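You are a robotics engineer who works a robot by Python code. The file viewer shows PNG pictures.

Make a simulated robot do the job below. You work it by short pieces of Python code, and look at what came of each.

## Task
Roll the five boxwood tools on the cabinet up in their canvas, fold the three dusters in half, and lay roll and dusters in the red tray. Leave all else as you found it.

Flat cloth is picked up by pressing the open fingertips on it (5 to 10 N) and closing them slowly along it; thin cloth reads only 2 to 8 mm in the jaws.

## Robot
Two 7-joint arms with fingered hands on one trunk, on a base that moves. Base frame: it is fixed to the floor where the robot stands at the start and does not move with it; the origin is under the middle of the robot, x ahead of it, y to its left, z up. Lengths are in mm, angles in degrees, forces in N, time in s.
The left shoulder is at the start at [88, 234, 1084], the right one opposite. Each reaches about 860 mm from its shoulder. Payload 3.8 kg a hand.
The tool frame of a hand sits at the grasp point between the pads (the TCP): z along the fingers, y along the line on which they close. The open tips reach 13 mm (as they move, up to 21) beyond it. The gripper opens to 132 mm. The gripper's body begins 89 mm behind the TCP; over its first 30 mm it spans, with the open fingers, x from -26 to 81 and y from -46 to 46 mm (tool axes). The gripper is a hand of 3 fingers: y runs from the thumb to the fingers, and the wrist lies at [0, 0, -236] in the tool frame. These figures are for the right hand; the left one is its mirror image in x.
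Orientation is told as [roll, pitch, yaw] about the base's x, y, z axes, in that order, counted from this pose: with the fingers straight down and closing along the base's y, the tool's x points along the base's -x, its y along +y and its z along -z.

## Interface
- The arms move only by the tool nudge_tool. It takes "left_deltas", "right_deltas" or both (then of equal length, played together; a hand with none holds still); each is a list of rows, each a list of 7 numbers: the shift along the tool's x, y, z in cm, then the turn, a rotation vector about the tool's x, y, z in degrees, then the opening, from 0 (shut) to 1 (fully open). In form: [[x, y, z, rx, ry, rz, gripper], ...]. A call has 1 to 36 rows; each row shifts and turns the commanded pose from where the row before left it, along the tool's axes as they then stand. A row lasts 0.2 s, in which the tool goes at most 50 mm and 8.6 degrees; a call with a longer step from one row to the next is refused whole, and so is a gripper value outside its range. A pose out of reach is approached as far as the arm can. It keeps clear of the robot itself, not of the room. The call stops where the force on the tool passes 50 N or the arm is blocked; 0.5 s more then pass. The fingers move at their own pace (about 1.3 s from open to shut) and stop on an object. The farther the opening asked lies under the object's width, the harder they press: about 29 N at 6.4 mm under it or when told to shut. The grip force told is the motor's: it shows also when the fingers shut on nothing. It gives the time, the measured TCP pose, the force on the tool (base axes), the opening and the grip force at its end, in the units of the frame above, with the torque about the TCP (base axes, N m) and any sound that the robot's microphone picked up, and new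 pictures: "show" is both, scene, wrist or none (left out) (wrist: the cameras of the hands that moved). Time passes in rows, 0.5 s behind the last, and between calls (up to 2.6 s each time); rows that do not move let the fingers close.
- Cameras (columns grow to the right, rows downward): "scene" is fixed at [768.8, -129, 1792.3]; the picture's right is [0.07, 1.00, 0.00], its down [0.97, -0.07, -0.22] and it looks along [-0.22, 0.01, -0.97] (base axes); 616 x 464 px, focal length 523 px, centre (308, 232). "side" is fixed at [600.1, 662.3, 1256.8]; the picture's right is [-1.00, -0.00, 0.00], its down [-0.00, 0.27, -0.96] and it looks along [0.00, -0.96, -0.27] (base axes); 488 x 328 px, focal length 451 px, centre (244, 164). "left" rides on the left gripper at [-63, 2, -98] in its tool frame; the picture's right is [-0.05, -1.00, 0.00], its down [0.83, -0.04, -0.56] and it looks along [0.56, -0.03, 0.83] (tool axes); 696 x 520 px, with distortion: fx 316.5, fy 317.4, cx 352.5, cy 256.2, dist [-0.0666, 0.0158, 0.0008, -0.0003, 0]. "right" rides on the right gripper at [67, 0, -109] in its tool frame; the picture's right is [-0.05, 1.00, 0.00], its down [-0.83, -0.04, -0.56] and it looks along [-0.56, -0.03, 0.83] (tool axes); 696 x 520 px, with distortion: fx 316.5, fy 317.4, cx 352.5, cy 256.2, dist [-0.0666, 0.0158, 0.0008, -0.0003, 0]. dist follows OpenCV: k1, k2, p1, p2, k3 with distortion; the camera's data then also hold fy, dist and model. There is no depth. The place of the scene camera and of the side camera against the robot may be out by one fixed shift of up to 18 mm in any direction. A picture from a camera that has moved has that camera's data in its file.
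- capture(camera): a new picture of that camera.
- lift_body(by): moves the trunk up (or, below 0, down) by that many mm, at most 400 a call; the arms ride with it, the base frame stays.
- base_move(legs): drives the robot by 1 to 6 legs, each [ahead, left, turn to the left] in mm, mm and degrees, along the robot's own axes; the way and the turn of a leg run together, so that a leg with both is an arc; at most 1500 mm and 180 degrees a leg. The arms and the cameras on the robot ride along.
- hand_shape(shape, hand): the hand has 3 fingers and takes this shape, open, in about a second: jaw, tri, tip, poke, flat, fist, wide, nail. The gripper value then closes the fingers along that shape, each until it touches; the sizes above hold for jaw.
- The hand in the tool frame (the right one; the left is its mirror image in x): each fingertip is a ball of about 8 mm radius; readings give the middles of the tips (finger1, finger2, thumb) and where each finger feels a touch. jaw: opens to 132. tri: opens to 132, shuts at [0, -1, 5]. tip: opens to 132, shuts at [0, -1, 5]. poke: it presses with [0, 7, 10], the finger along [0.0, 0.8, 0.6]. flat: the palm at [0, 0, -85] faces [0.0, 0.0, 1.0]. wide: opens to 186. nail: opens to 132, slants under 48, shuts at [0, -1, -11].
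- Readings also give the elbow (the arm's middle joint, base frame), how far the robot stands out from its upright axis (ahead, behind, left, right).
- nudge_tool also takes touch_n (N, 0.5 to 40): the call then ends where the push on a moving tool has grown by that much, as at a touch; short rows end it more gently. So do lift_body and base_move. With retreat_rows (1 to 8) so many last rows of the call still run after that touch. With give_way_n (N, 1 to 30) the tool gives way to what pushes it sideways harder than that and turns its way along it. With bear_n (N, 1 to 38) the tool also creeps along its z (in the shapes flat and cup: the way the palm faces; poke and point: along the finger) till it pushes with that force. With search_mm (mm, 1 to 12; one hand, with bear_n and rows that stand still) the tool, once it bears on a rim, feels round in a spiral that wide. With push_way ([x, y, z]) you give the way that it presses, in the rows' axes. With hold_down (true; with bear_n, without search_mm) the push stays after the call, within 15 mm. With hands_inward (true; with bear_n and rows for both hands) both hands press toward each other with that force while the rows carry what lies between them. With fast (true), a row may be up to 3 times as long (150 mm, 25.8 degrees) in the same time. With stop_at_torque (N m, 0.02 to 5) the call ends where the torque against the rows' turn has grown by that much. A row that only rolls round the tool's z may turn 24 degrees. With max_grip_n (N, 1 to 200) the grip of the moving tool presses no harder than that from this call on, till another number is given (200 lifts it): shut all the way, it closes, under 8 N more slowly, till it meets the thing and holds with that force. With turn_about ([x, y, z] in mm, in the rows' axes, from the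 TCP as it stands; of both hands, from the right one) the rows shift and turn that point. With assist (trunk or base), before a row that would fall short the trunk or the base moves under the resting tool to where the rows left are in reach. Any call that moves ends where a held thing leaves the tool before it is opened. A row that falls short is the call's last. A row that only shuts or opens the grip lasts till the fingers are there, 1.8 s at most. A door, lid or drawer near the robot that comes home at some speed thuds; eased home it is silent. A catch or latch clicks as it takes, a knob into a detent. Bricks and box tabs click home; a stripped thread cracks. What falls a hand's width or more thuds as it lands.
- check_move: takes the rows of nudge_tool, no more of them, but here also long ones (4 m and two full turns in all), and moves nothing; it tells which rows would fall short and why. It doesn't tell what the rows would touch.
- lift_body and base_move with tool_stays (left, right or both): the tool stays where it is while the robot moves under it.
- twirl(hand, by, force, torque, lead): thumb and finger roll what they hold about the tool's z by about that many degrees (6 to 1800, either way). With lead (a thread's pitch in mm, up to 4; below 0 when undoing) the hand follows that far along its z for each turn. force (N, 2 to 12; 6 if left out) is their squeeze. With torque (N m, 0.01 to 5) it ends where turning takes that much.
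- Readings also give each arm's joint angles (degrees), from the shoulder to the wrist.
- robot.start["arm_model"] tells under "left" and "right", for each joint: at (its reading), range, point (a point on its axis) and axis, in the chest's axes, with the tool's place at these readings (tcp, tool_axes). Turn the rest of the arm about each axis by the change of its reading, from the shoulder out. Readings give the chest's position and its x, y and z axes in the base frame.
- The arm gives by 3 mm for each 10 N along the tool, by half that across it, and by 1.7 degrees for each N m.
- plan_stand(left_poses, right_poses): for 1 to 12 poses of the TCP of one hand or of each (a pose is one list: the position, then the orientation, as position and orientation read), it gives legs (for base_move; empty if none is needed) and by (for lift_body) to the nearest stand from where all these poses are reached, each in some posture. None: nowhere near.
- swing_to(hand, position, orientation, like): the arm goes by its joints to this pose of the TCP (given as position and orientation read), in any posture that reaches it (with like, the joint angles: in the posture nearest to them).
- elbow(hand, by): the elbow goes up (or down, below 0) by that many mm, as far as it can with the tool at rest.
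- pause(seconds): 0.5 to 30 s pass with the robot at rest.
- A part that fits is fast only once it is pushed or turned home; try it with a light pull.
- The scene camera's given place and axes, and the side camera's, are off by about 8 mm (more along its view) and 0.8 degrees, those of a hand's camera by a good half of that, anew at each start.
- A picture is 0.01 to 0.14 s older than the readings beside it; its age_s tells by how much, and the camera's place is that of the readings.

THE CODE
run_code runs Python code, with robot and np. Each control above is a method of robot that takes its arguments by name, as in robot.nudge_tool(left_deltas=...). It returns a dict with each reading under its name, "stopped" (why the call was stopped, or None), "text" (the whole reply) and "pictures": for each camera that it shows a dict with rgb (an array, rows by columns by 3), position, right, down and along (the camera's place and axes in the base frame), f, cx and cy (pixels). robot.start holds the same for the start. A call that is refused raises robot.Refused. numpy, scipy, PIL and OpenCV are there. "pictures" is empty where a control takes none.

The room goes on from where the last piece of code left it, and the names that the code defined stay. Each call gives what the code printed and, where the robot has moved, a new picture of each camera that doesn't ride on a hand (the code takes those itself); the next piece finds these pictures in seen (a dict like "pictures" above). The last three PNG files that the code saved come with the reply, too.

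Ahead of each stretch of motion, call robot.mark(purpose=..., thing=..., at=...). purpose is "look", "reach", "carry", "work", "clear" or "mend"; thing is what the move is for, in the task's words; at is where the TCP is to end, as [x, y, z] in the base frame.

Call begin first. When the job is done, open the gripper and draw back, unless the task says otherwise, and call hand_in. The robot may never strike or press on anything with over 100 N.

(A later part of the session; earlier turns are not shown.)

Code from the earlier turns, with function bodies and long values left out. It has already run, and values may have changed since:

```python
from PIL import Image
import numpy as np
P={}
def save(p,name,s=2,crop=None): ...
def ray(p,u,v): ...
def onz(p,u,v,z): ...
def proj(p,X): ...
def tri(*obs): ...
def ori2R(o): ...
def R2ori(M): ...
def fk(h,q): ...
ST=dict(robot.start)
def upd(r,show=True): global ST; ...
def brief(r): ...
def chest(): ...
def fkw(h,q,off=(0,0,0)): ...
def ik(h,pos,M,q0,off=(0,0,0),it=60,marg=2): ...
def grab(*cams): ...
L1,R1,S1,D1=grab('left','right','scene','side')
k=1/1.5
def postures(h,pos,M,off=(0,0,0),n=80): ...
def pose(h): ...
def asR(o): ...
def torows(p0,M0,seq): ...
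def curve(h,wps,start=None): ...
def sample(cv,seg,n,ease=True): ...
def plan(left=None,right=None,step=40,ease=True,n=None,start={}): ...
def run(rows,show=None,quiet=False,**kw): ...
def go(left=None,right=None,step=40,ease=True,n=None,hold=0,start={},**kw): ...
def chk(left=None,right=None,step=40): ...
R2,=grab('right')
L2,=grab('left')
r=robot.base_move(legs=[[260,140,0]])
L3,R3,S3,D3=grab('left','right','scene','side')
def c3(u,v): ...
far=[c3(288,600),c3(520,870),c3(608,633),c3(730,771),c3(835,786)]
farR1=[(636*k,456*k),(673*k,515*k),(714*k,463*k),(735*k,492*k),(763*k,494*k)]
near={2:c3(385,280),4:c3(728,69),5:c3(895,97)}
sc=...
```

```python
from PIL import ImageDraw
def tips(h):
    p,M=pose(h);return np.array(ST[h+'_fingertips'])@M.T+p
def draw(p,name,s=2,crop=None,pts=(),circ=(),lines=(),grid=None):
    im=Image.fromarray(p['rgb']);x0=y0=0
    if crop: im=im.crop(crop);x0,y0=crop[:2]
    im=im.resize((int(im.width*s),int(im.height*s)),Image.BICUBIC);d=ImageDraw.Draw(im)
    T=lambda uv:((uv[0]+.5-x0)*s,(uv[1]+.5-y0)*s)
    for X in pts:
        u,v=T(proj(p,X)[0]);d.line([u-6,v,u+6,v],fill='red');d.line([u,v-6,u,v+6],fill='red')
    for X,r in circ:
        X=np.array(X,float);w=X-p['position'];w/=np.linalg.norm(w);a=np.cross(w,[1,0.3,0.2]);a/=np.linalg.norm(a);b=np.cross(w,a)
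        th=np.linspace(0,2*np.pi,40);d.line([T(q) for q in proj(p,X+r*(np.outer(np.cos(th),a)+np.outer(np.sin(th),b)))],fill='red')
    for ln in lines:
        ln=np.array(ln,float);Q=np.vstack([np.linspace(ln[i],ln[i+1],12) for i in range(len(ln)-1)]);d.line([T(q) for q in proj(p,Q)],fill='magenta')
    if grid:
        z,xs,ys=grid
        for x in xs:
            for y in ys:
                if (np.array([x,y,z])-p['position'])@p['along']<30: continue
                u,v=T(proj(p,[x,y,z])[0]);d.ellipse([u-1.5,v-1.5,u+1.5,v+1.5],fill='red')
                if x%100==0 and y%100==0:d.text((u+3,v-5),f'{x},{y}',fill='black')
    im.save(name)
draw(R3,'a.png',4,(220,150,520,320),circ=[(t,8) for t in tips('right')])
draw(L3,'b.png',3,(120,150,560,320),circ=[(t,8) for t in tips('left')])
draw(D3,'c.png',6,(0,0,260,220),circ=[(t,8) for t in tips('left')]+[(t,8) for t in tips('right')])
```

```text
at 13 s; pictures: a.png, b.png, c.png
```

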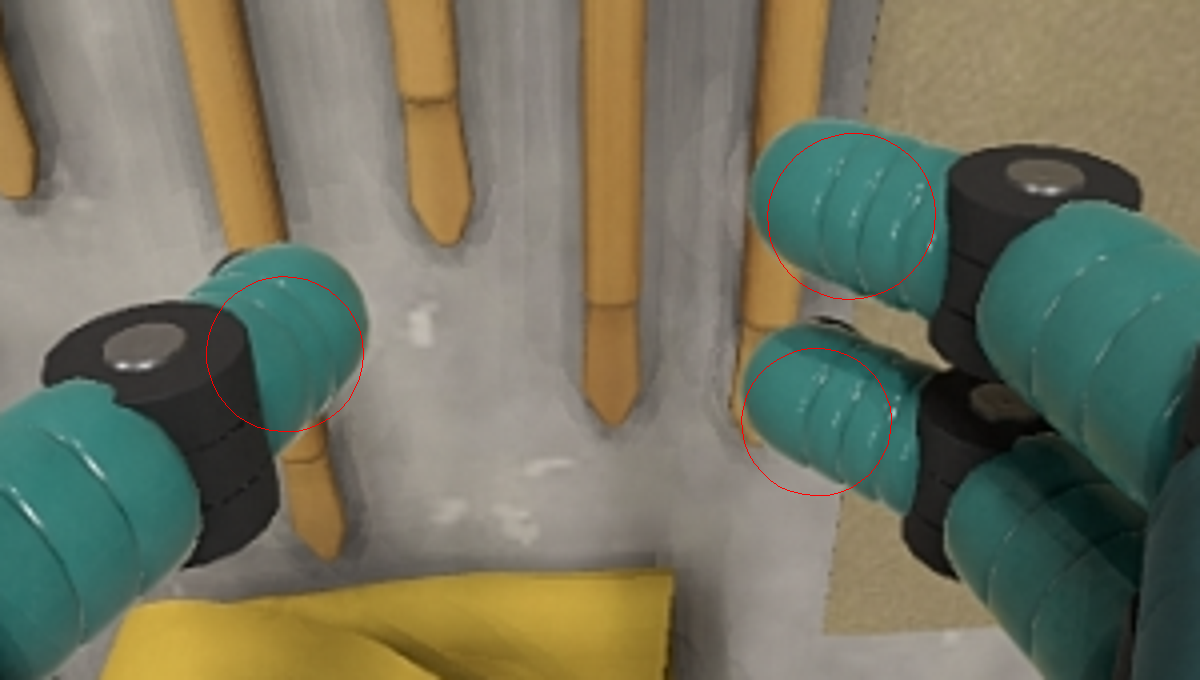

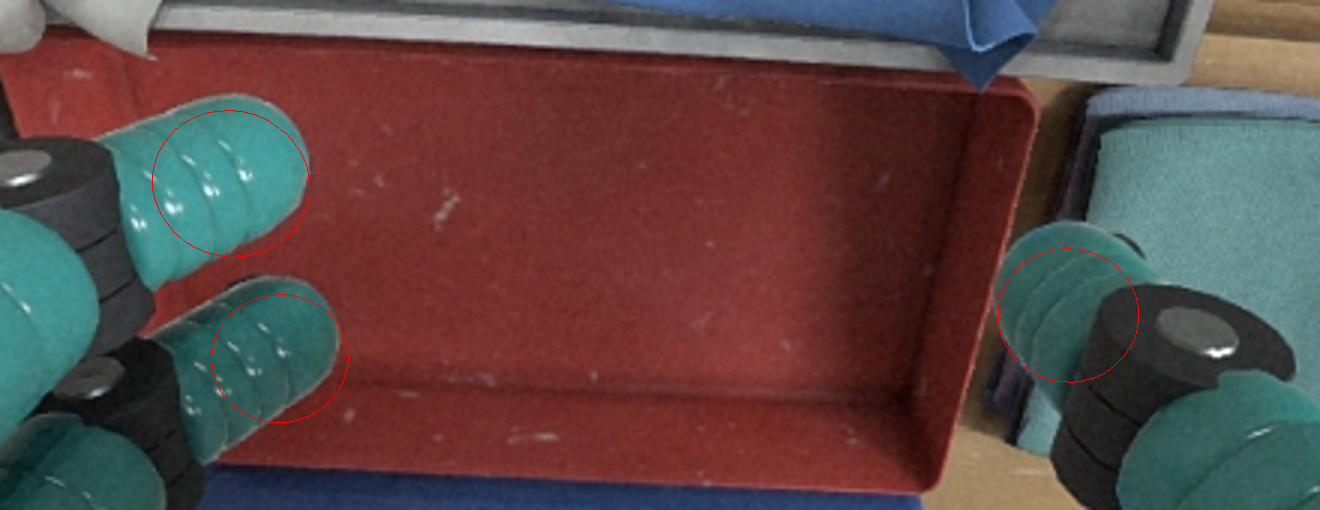

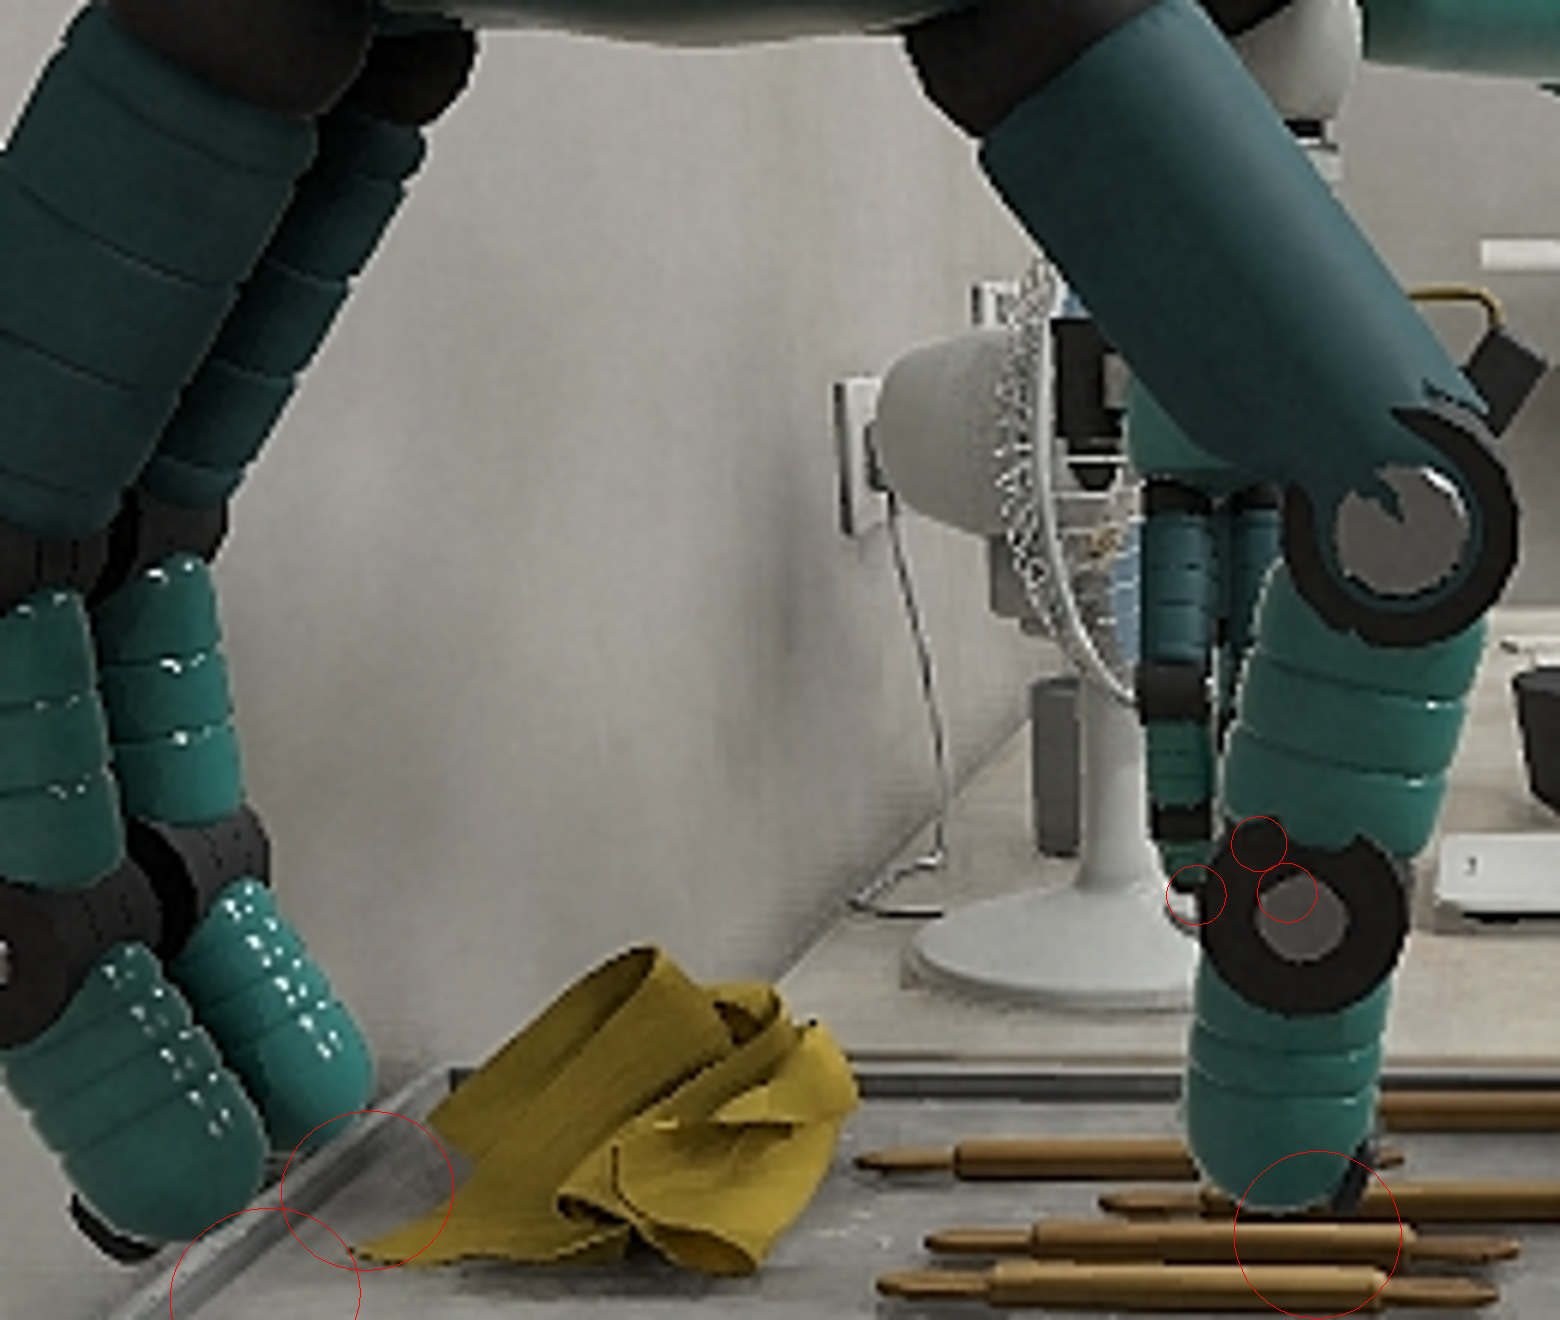

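```python
robot.mark(purpose='reach',thing='boxwood tool',at=[627,-99,976])
go(right=[([630,-97,1030],[0,0,0.4],0.2),([627,-99,1000],None,0.19)],step=30,show='wrist')
R4=P['right']
draw(R4,'a.png',2,circ=[(t,8) for t in tips('right')],lines=[[[540.7,-98.6,965],[709.7,-97.4,965]],[[585,-62.1,965],[756.3,-65.3,965]],[[524.9,-186.2,965],[694.9,-182.2,965]]])
```

```text
t 14.4 stopped: None
  left [664.1, 419.0, 1169.4] [0.1, 0.0, -90.0] F [-0.6, 1.6, -2.5] w 79.4 gf 0.0 q [104.6, 81.0, -63.2, 104.6, 114.0, -107.3, 52.2]
  right [626.4, -99.1, 999.6] [0.0, 0.1, 0.3] F [0.0, 0.0, 0.2] w 25.3 gf 0.1 q [99.2, 81.2, -83.3, 125.9, 102.1, -80.5, -26.0]
at 14 s; pictures: scene, side, a.png
```

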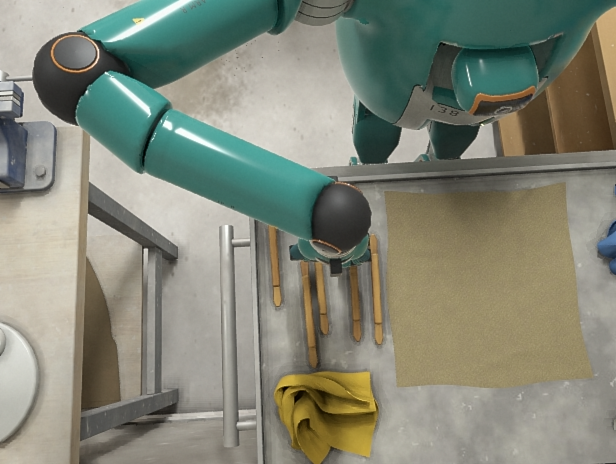

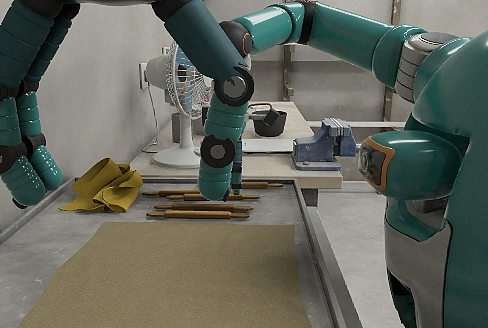

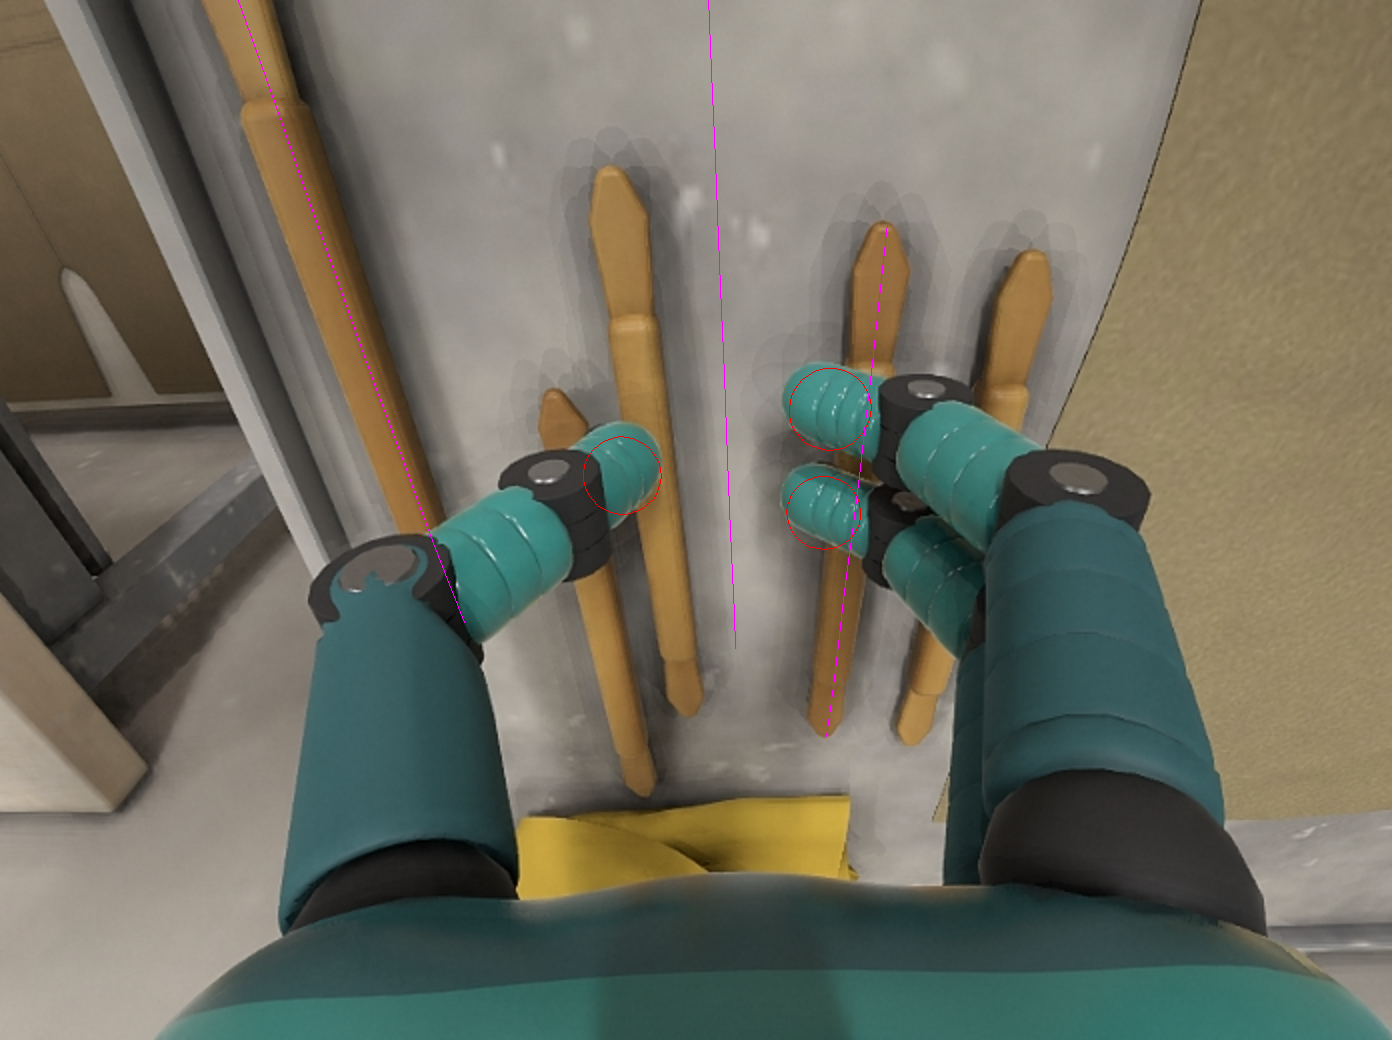

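```python
print(ST['text'])
R5,S5,D5=grab('right','scene','side')
for nm,a,b in(('t3',(608,165),(690,717)),('t2',(552,388),(646,797)),('t4',(883,221),(825,738)),('t5',(1035,250),(910,746))):
    print(nm,onz(R5,a[0]/2,a[1]/2,965).round(1),onz(R5,b[0]/2,b[1]/2,965).round(1))
print(tri((R5,883/2,221/2),(R3,*c3(728,69))),tri((R5,1035/2,250/2),(R3,*c3(895,97))),tri((R5,552/2,388/2),(R3,*c3(385,280))))
print('rim inner top',[onz(R5,u/2,v/2,972).round(1) for u,v in((88,0),(215,300),(300,480))])
print('rim inner foot',[onz(R5,u/2,v/2,961).round(1) for u,v in((140,0),(255,300))])
draw(R5,'a.png',4,(0,0,330,300));draw(D5,'b.png',8,(120,150,320,240))
```

```text
time: 14.4
left_position: [664.1, 419.0, 1169.4]
left_orientation: [0.1, 0.0, -90.0]
left_contact_force: [-0.6, 1.6, -2.5]
left_torque: [-0.28, -0.1, 0.02]
left_grip_width: 79.4
left_finger_force: 0.0
left_shape: jaw
left_fingertips: [[-12.5, 47.2, 4.6], [12.1, 47.0, 5.9], [0.0, -49.0, 4.4]]
left_joint angles: [104.6, 81.0, -63.2, 104.6, 114.0, -107.3, 52.2]
left_elbow: [470.8, 624.0, 1305.9]
right_position: [626.4, -99.1, 999.6]
right_orientation: [0.0, 0.1, 0.3]
right_contact_force: [0.0, 0.0, 0.2]
right_torque: [0.01, 0.01, 0.01]
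right_grip_width: 25.3
right_finger_force: 0.1
right_shape: jaw
right_fingertips: [[12.0, 21.4, 5.3], [-12.7, 21.4, 5.5], [0.0, -21.1, 3.6]]
right_joint angles: [99.2, 81.2, -83.3, 125.9, 102.1, -80.5, -26.0]
right_elbow: [473.0, -351.9, 1279.0]
right joints allow a turn about the tool's z of: [200.0, -140.0]
trunk travel left (down, up): [-475.0, 6.0]
robot x, y, heading: [262.9, 141.2, -0.2]
stands out: [470.0, 280.0, 550.0, 560.0]
chest position: [251.3, 139.7, 1178.9]
chest axes: [[0.9884, -0.0014, -0.1516], [0.0014, 1.0, 0.0], [0.1516, -0.0002, 0.9884]]
t3 [ 571.4 -120.1  965. ] [ 743.3 -113.7  965. ]
t2 [ 619.2 -140.   965. ] [ 792.  -134.3  965. ]
t4 [584.7 -63.  965. ] [757.5 -65.4 965. ]
t5 [591.5 -28.7 965. ] [764.3 -33.4 965. ]
(array([584.9, -62.1, 962.3]), [0.2, 0.2]) (array([591.6, -27.7, 963.6]), [0.3, 0.3]) (array([ 620.1, -140.5,  962.8]), [0.1, 0.1])
rim inner top [array([ 538.2, -208.6,  972. ]), array([ 591.3, -209.8,  972. ]), array([ 637.7, -208.5,  972. ])]
rim inner foot [array([ 537.1, -207.2,  961. ]), array([ 594.4, -208.7,  961. ])]
at 14 s; pictures: a.png, b.png
```

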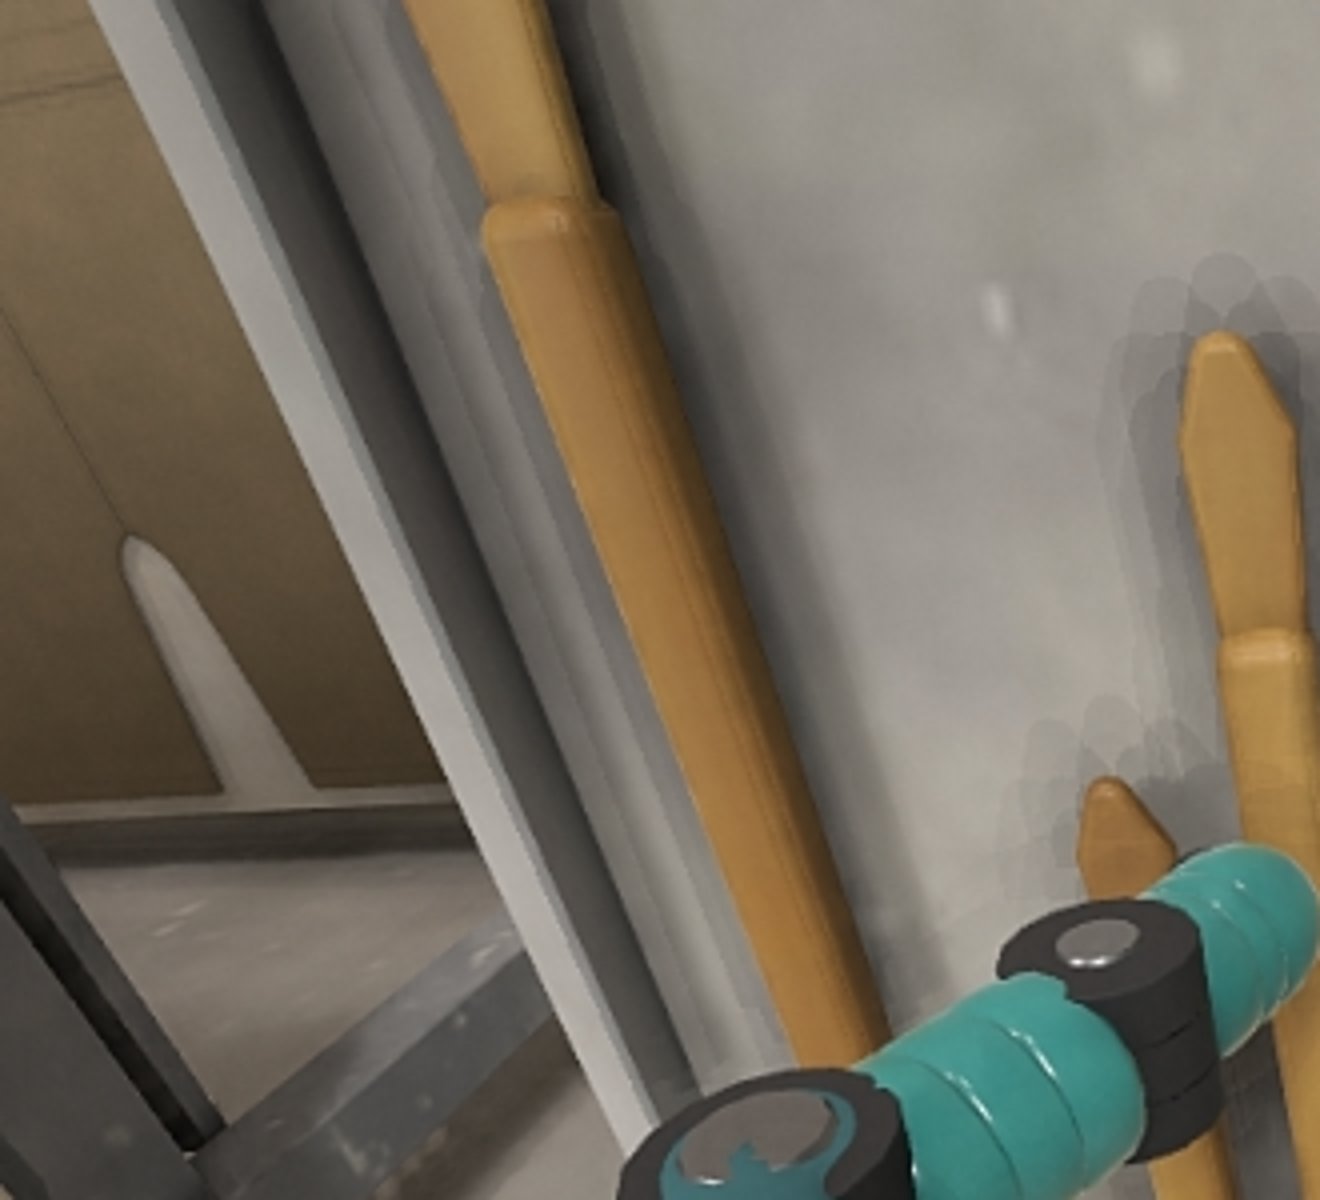

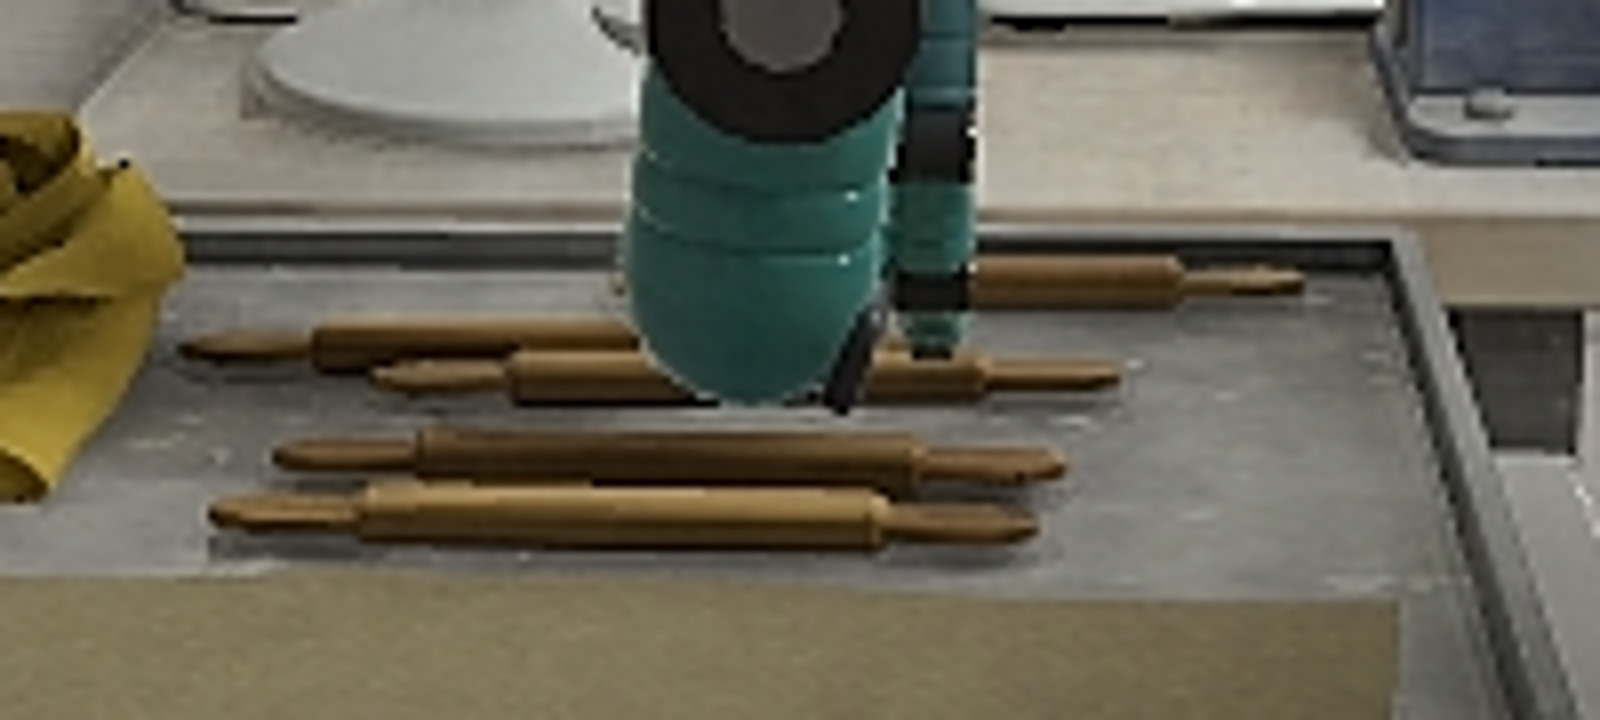

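```python
robot.mark(purpose='reach',thing='boxwood tool',at=[612,-119,971])
go(right=[([613,-119,986],[0,0,2],0.17)],step=12,quiet=True)
r=go(right=[([612,-119,964],[0,0,2],0.17)],n=6,ease=False,touch_n=2.5,show='wrist');print(r['text'][:1200])
draw(P['right'],'a.png',2,circ=[(t,8) for t in tips('right')])
```

```text
t 16.9 stopped: stopped in row 5 (right hand): the force on the tool changed by as much as was asked; the commanded pose now lies on the row's line, as far along as the tool got
  left [664.1, 418.9, 1169.2] [0.0, 0.0, -90.0] F [-0.6, 1.7, -2.4] w 79.4 gf 0.0 q [104.5, 81.0, -63.2, 104.6, 114.0, -107.3, 52.2]
  right [613.1, -119.2, 975.9] [0.0, -0.1, 1.9] F [0.0, -0.3, 0.4] w 23.7 gf 0.1 q [96.9, 85.1, -86.2, 129.3, 98.6, -76.9, -28.8]
time: 16.9
left_position: [664.1, 418.9, 1169.2]
left_orientation: [0.0, 0.0, -90.0]
left_contact_force: [-0.6, 1.7, -2.4]
left_torque: [-0.29, -0.09, 0.03]
left_grip_width: 79.4
left_finger_force: 0.0
left_shape: jaw
left_fingertips: [[-12.5, 47.2, 4.6], [12.1, 47.0, 5.9], [0.0, -49.0, 4.4]]
left_joint angles: [104.5, 81.0, -63.2, 104.6, 114.0, -107.3, 52.2]
left_elbow: [470.8, 624.0, 1305.9]
right_position: [613.1, -119.2, 975.9]
right_orientation: [0.0, -0.1, 1.9]
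right_contact_force: [0.0, -0.3, 0.4]
right_torque: [0.02, -0.02, 0.01]
right_grip_width: 23.7
right_finger_force: 0.1
right_shape: jaw
right_fingertips: [[11.8, 18.7, 4.8], [-12.5, 18.7, 5.0], [0.4, -20.2, 4.0]]
right_touch: [-, -, [-0.9, -23.3, 14.8]]
right_joint angles: [96.9, 85.1, -86.2, 129.3, 98.6, -76.9, -28.8]
right_elbow: [454.8, -365.9, 1275.0]
right joints allow a turn about the tool's z of: [200.0, -140.0]
trunk travel left (down, up): [-476.0, 6.0]
robot x, y, heading: [262.9, 141.2, -0.2]
stands out: [470.0, 280.0, 550.0, 580.0]
chest position: [251.1, 139.7, 1178.9]
chest axes: [[0.9885, -0.0014, -0.1512], [0.0014, 1.0, 0.0], [0.1512, -0.0002, 0.9885]]
stopped in row 5 (right hand): the force on the too
at 17 s; pictures: scene, side, a.png
```

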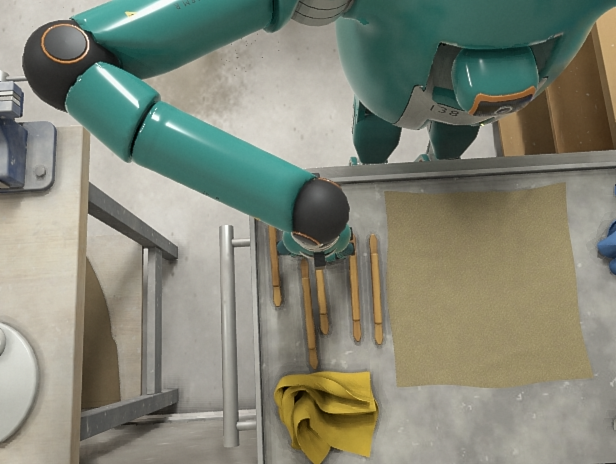

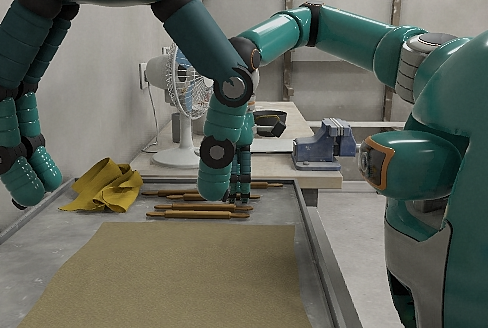

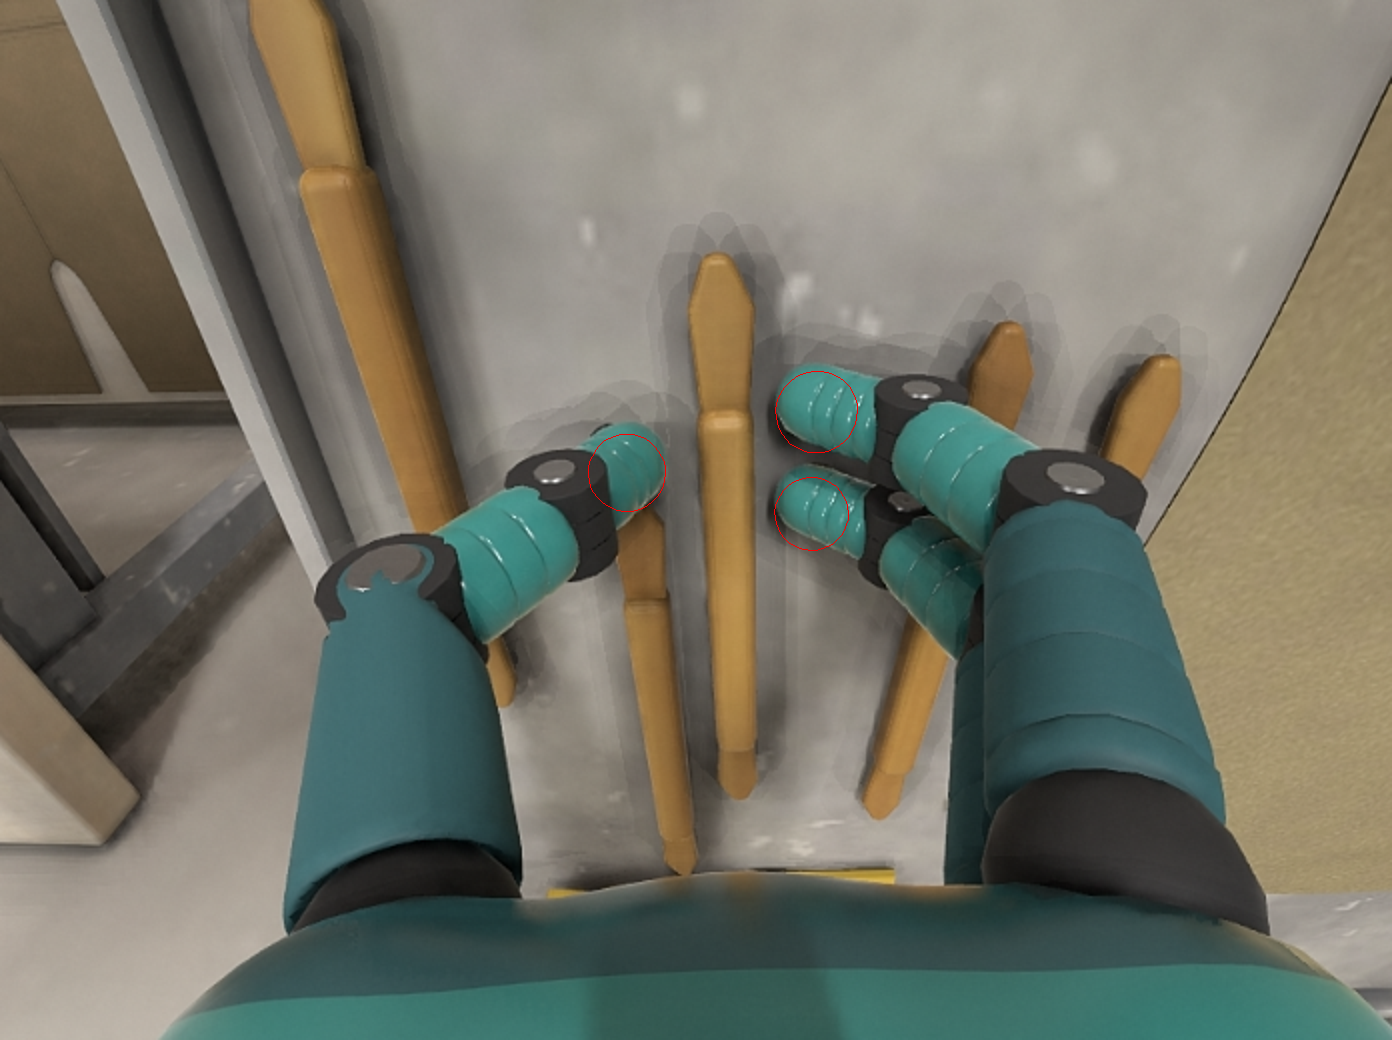

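```python
def grip(h,g,rows=1,**kw):
    hs=[h] if isinstance(h,str) else h
    return run({x:[[0,0,0,0,0,0,g]]*rows for x in hs},**kw)
grip('right',0.0,max_grip_n=15);print(ST['right_fingertips'],ST.get('right_touch'))
robot.mark(purpose='carry',thing='boxwood tool',at=[653,94,978])
r=go(right=[([613,-117,1005],[0,0,2]),([630,-40,1015],[0,0,35])],step=35,show='wrist')
draw(P['right'],'a.png',2)
```

```text
t 17.6 stopped: None
  left [664.1, 418.9, 1169.4] [0.1, 0.0, -90.0] F [-0.9, 1.7, -2.4] w 79.4 gf 0.1 q [104.5, 81.0, -63.3, 104.6, 114.0, -107.3, 52.2]
  right [613.3, -119.2, 976.0] [0.0, -0.1, 1.9] F [0.0, -0.5, 1.6] w 11.3 gf 0.1 q [96.9, 85.0, -86.2, 129.2, 98.6, -77.0, -28.7]
[[11.7, 12.8, 6.0], [-11.8, 14.7, 5.1], [-0.1, -13.9, 4.6]] [[11.1, 6.8, 5.6], [-12.5, 7.7, 8.9], [0.1, -13.5, 10.3]]
t 19.6 stopped: None
  left [664.2, 419.1, 1169.6] [0.0, 0.0, -90.0] F [-1.0, 1.6, -2.4] w 79.4 gf 0.1 q [104.5, 81.0, -63.3, 104.5, 114.0, -107.3, 52.2]
  right [629.0, -39.6, 1014.9] [-0.1, 0.2, 35.4] F [0.0, -0.2, 0.0] w 9.4 gf 15.2 q [102.3, 71.1, -81.1, 123.9, 103.7, -82.6, -52.0]
at 20 s; pictures: scene, side, a.png
```

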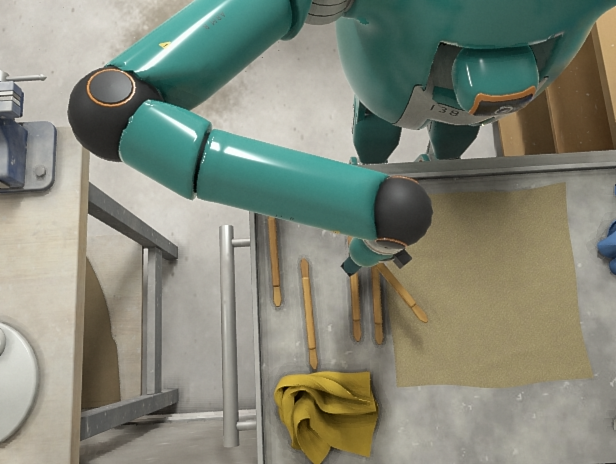

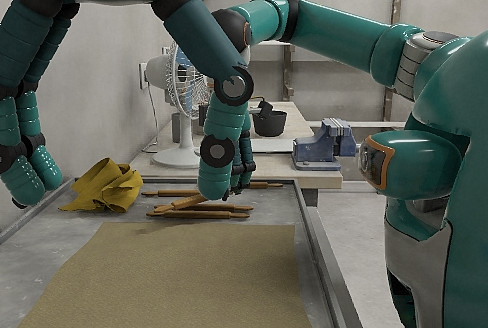

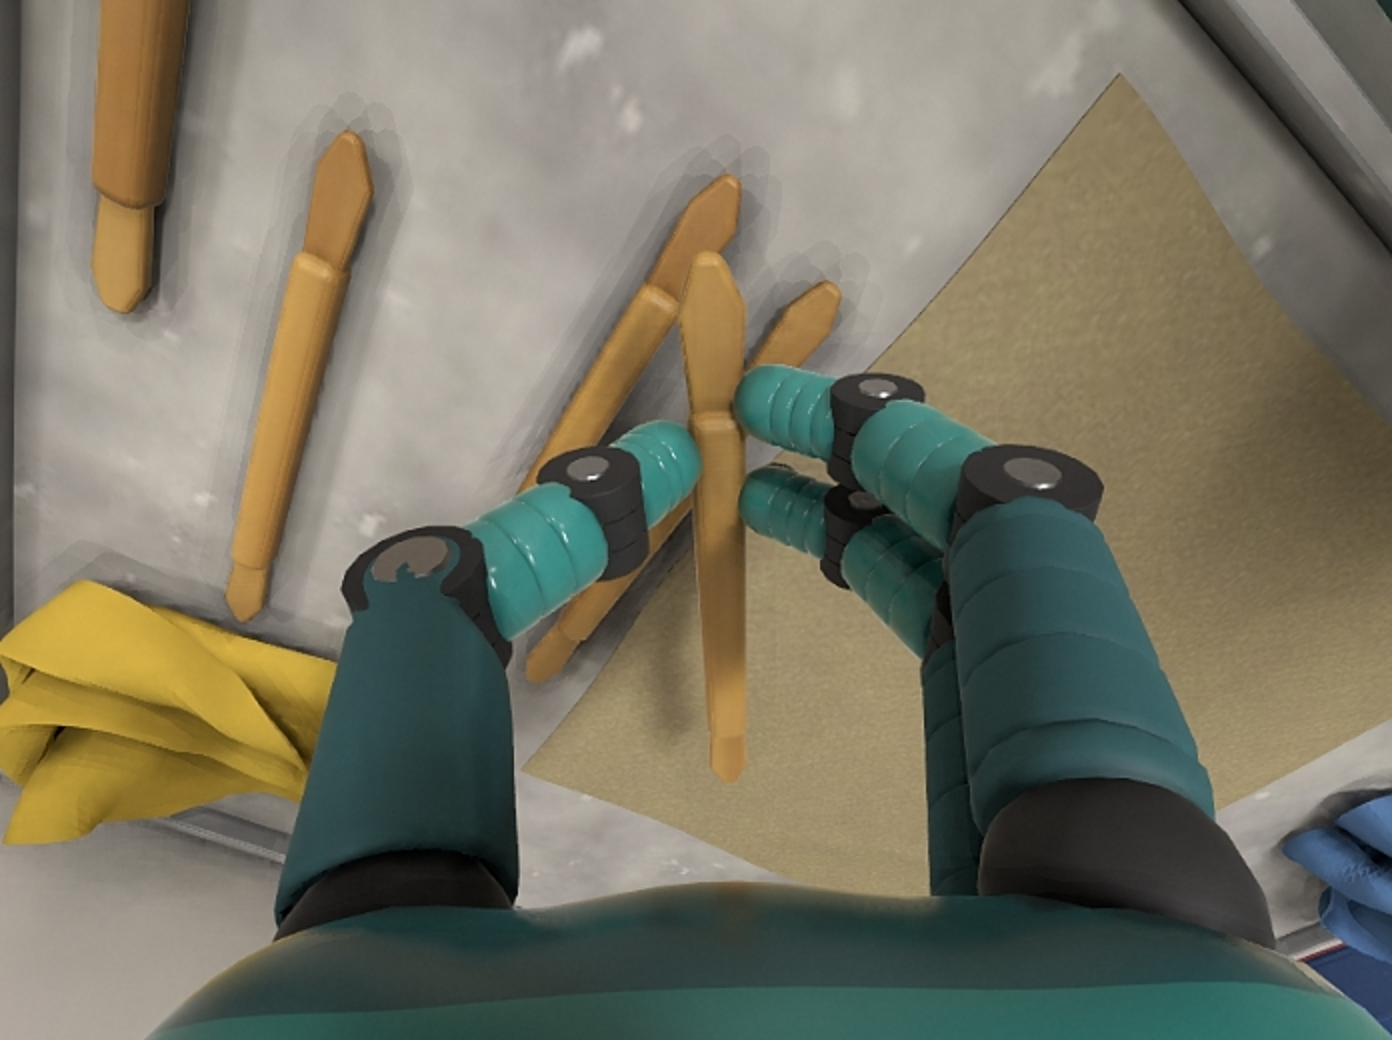

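```python
go(right=[([648,70,1010],[0,0,80]),([653,94,992],[0,0,90]),([653,94,978.5],[0,0,90])],step=32,quiet=True)
brief(ST)
robot.mark(purpose='clear',thing='boxwood tool',at=[653,94,1005])
grip('right',0.17,quiet=True)
robot.mark(purpose='reach',thing='boxwood tool',at=[673,-64,977])
go(right=[([654,90,1002],[0,0,90]),([668,-30,1015],[0,0,18]),([673,-64,1000],[0,0,-1],0.15)],step=40,show='wrist')
draw(P['right'],'a.png',2,circ=[(t,8) for t in tips('right')],lines=[[[585,-62.1,966],[756.3,-65.3,966]],[[591.4,-28,966],[763.4,-34,966]]])
```

```text
t 22.4 stopped: None
  left [663.9, 418.6, 1170.2] [0.1, 0.0, -90.1] F [-0.7, 1.6, -2.5] w 79.4 gf 0.1 q [104.7, 81.1, -63.1, 104.6, 114.1, -107.4, 52.3]
  right [653.6, 94.5, 979.2] [-0.1, -0.2, 90.0] F [0.1, -0.2, 0.5] w 9.4 gf 14.8 q [101.9, 45.4, -80.6, 109.6, 98.1, -82.2, -95.2]
t 27.0 stopped: None
  left [663.9, 418.8, 1169.7] [0.0, 0.0, -90.0] F [-0.6, 1.5, -2.7] w 79.4 gf 0.1 q [104.3, 80.9, -63.4, 104.5, 114.0, -107.2, 52.1]
  right [672.5, -64.0, 999.6] [0.1, 0.0, -0.9] F [0.0, 0.1, -0.1] w 18.4 gf 0.1 q [101.6, 71.2, -85.6, 115.1, 102.5, -80.3, -25.5]
at 27 s; pictures: scene, side, a.png
```

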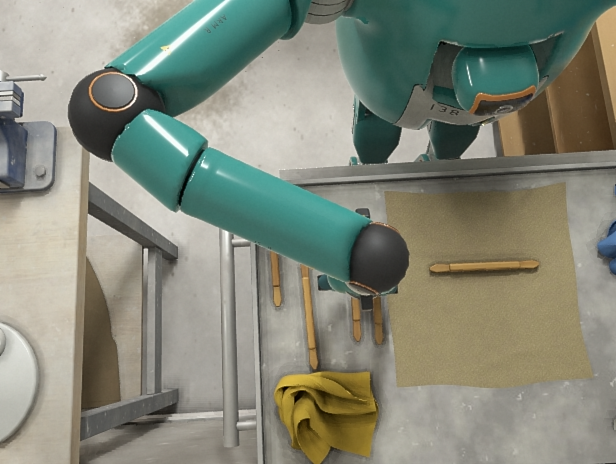

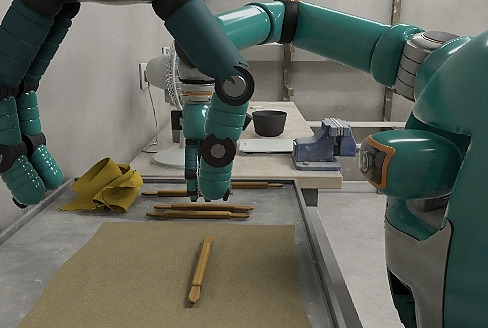

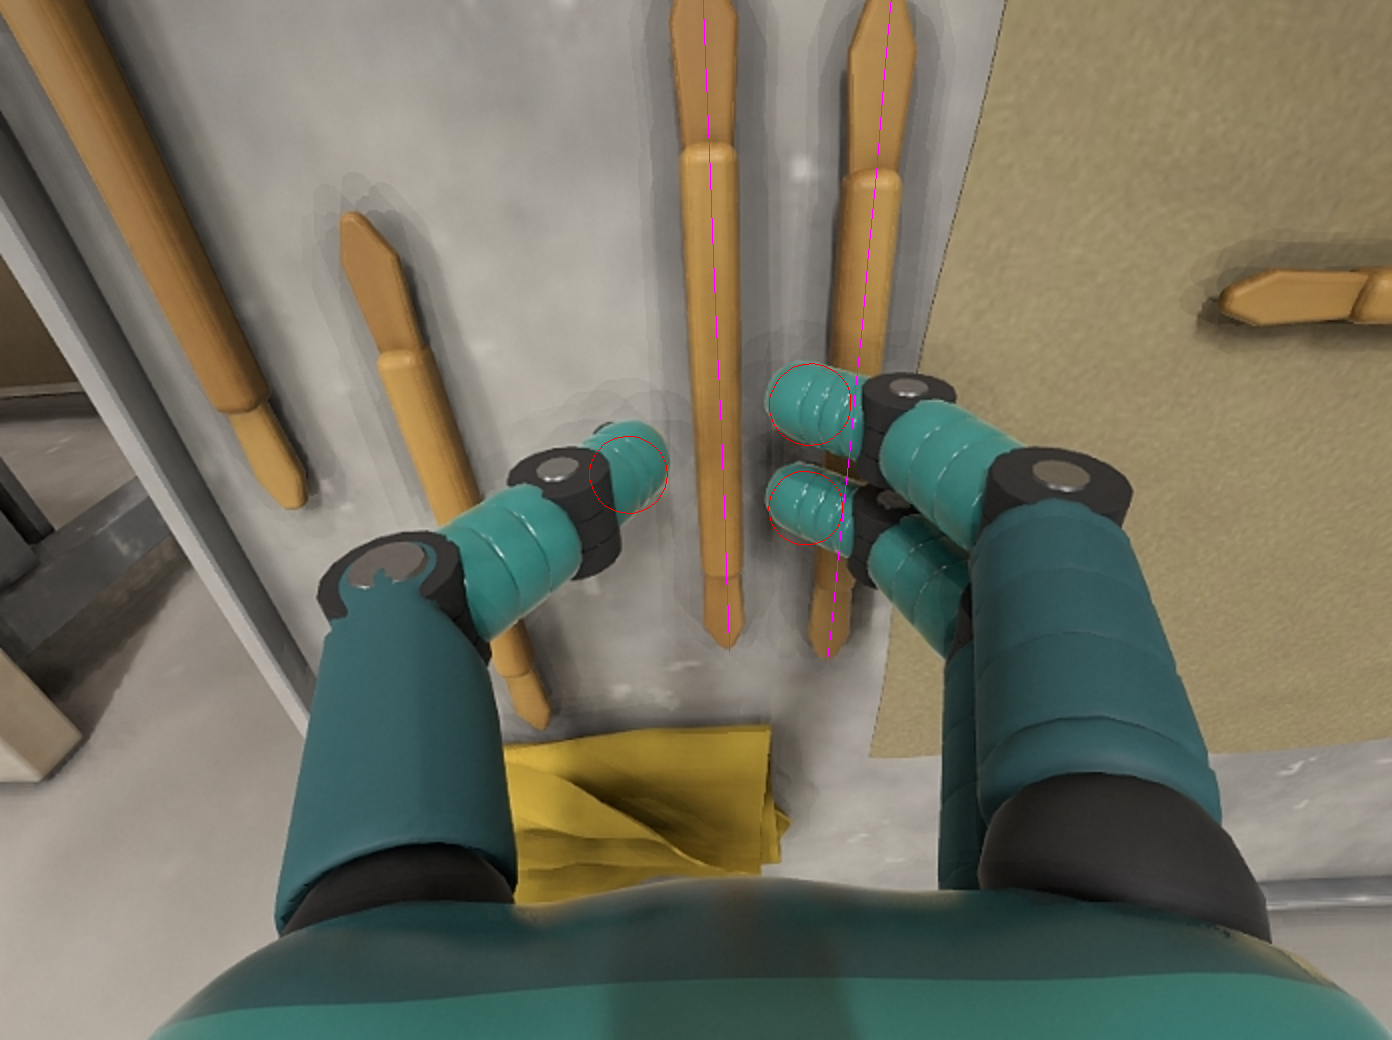

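```python
def pick_tool(x,y,yaw,z=976.5,g=0.15):
    go(right=[([x,y,z],[0,0,yaw],g)],step=10,quiet=True);print('down',ST['right_position'],ST['right_contact_force'],ST.get('right_touch') if 'right_touch' in ST['text'] else None)
    run({'right':[[0,0,0,0,0,0,0.0]]*2},quiet=True);print('held',ST['right_grip_width'],ST['right_finger_force'],ST['right_contact_force'])
def put_tool(x,z,nxt,nyaw,y=140,g=0.135):
    p,M=pose('right')
    robot.mark(purpose='carry',thing='boxwood tool',at=[x,y,z])
    go(right=[([p[0],p[1]+2,p[2]+30],None),([(p[0]+x)/2,(p[1]+y)/2,1025],[0,0,48]),([x,y-6,z+26],[0,0,90]),([x,y,z+8],None),([x,y,z],None)],step=36,quiet=True)
    print('put',ST['right_position'],ST['right_contact_force'],ST['right_grip_width'])
    robot.mark(purpose='clear',thing='boxwood tool',at=[x,y,z+28])
    grip('right',g,quiet=True)
    if nxt is None: return
    robot.mark(purpose='reach',thing='boxwood tool',at=[nxt[0],nxt[1],977])
    go(right=[([x,y-2,z+28],[0,0,90]),([(x+nxt[0])/2,(y+nxt[1])/2,1025],[0,0,40]),([nxt[0],nxt[1]+3,1012],[0,0,nyaw],0.15),([nxt[0],nxt[1],1000],[0,0,nyaw],0.15)],step=40,show='wrist')
pick_tool(673,-65.3,-1.1)
put_tool(621,978.5,(679,-32),-2)
draw(P['right'],'a.png',2,circ=[(t,8) for t in tips('right')],lines=[[[591.4,-28,966],[763.4,-34,966]]])
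```

```text
down [673.4, -65.2, 977.1] [-0.1, -0.5, 0.4] [None, [-12.5, 30.7, 2.8], None]
held 7.4 15.0 [-0.1, -0.1, -0.2]
put [621.0, 139.2, 977.3] [0.1, -0.2, 0.0] 7.1
t 38.0 stopped: None
  left [663.9, 418.9, 1169.4] [0.0, 0.0, -90.0] F [-0.6, 1.2, -2.6] w 79.4 gf 0.0 q [104.7, 81.1, -63.2, 104.6, 114.1, -107.4, 52.2]
  right [679.1, -32.0, 999.3] [0.2, -0.2, -1.7] F [-0.1, -0.2, -0.2] w 17.0 gf 0.0 q [103.8, 66.1, -86.3, 113.2, 102.8, -79.8, -21.2]
at 38 s; pictures: scene, side, a.png
```

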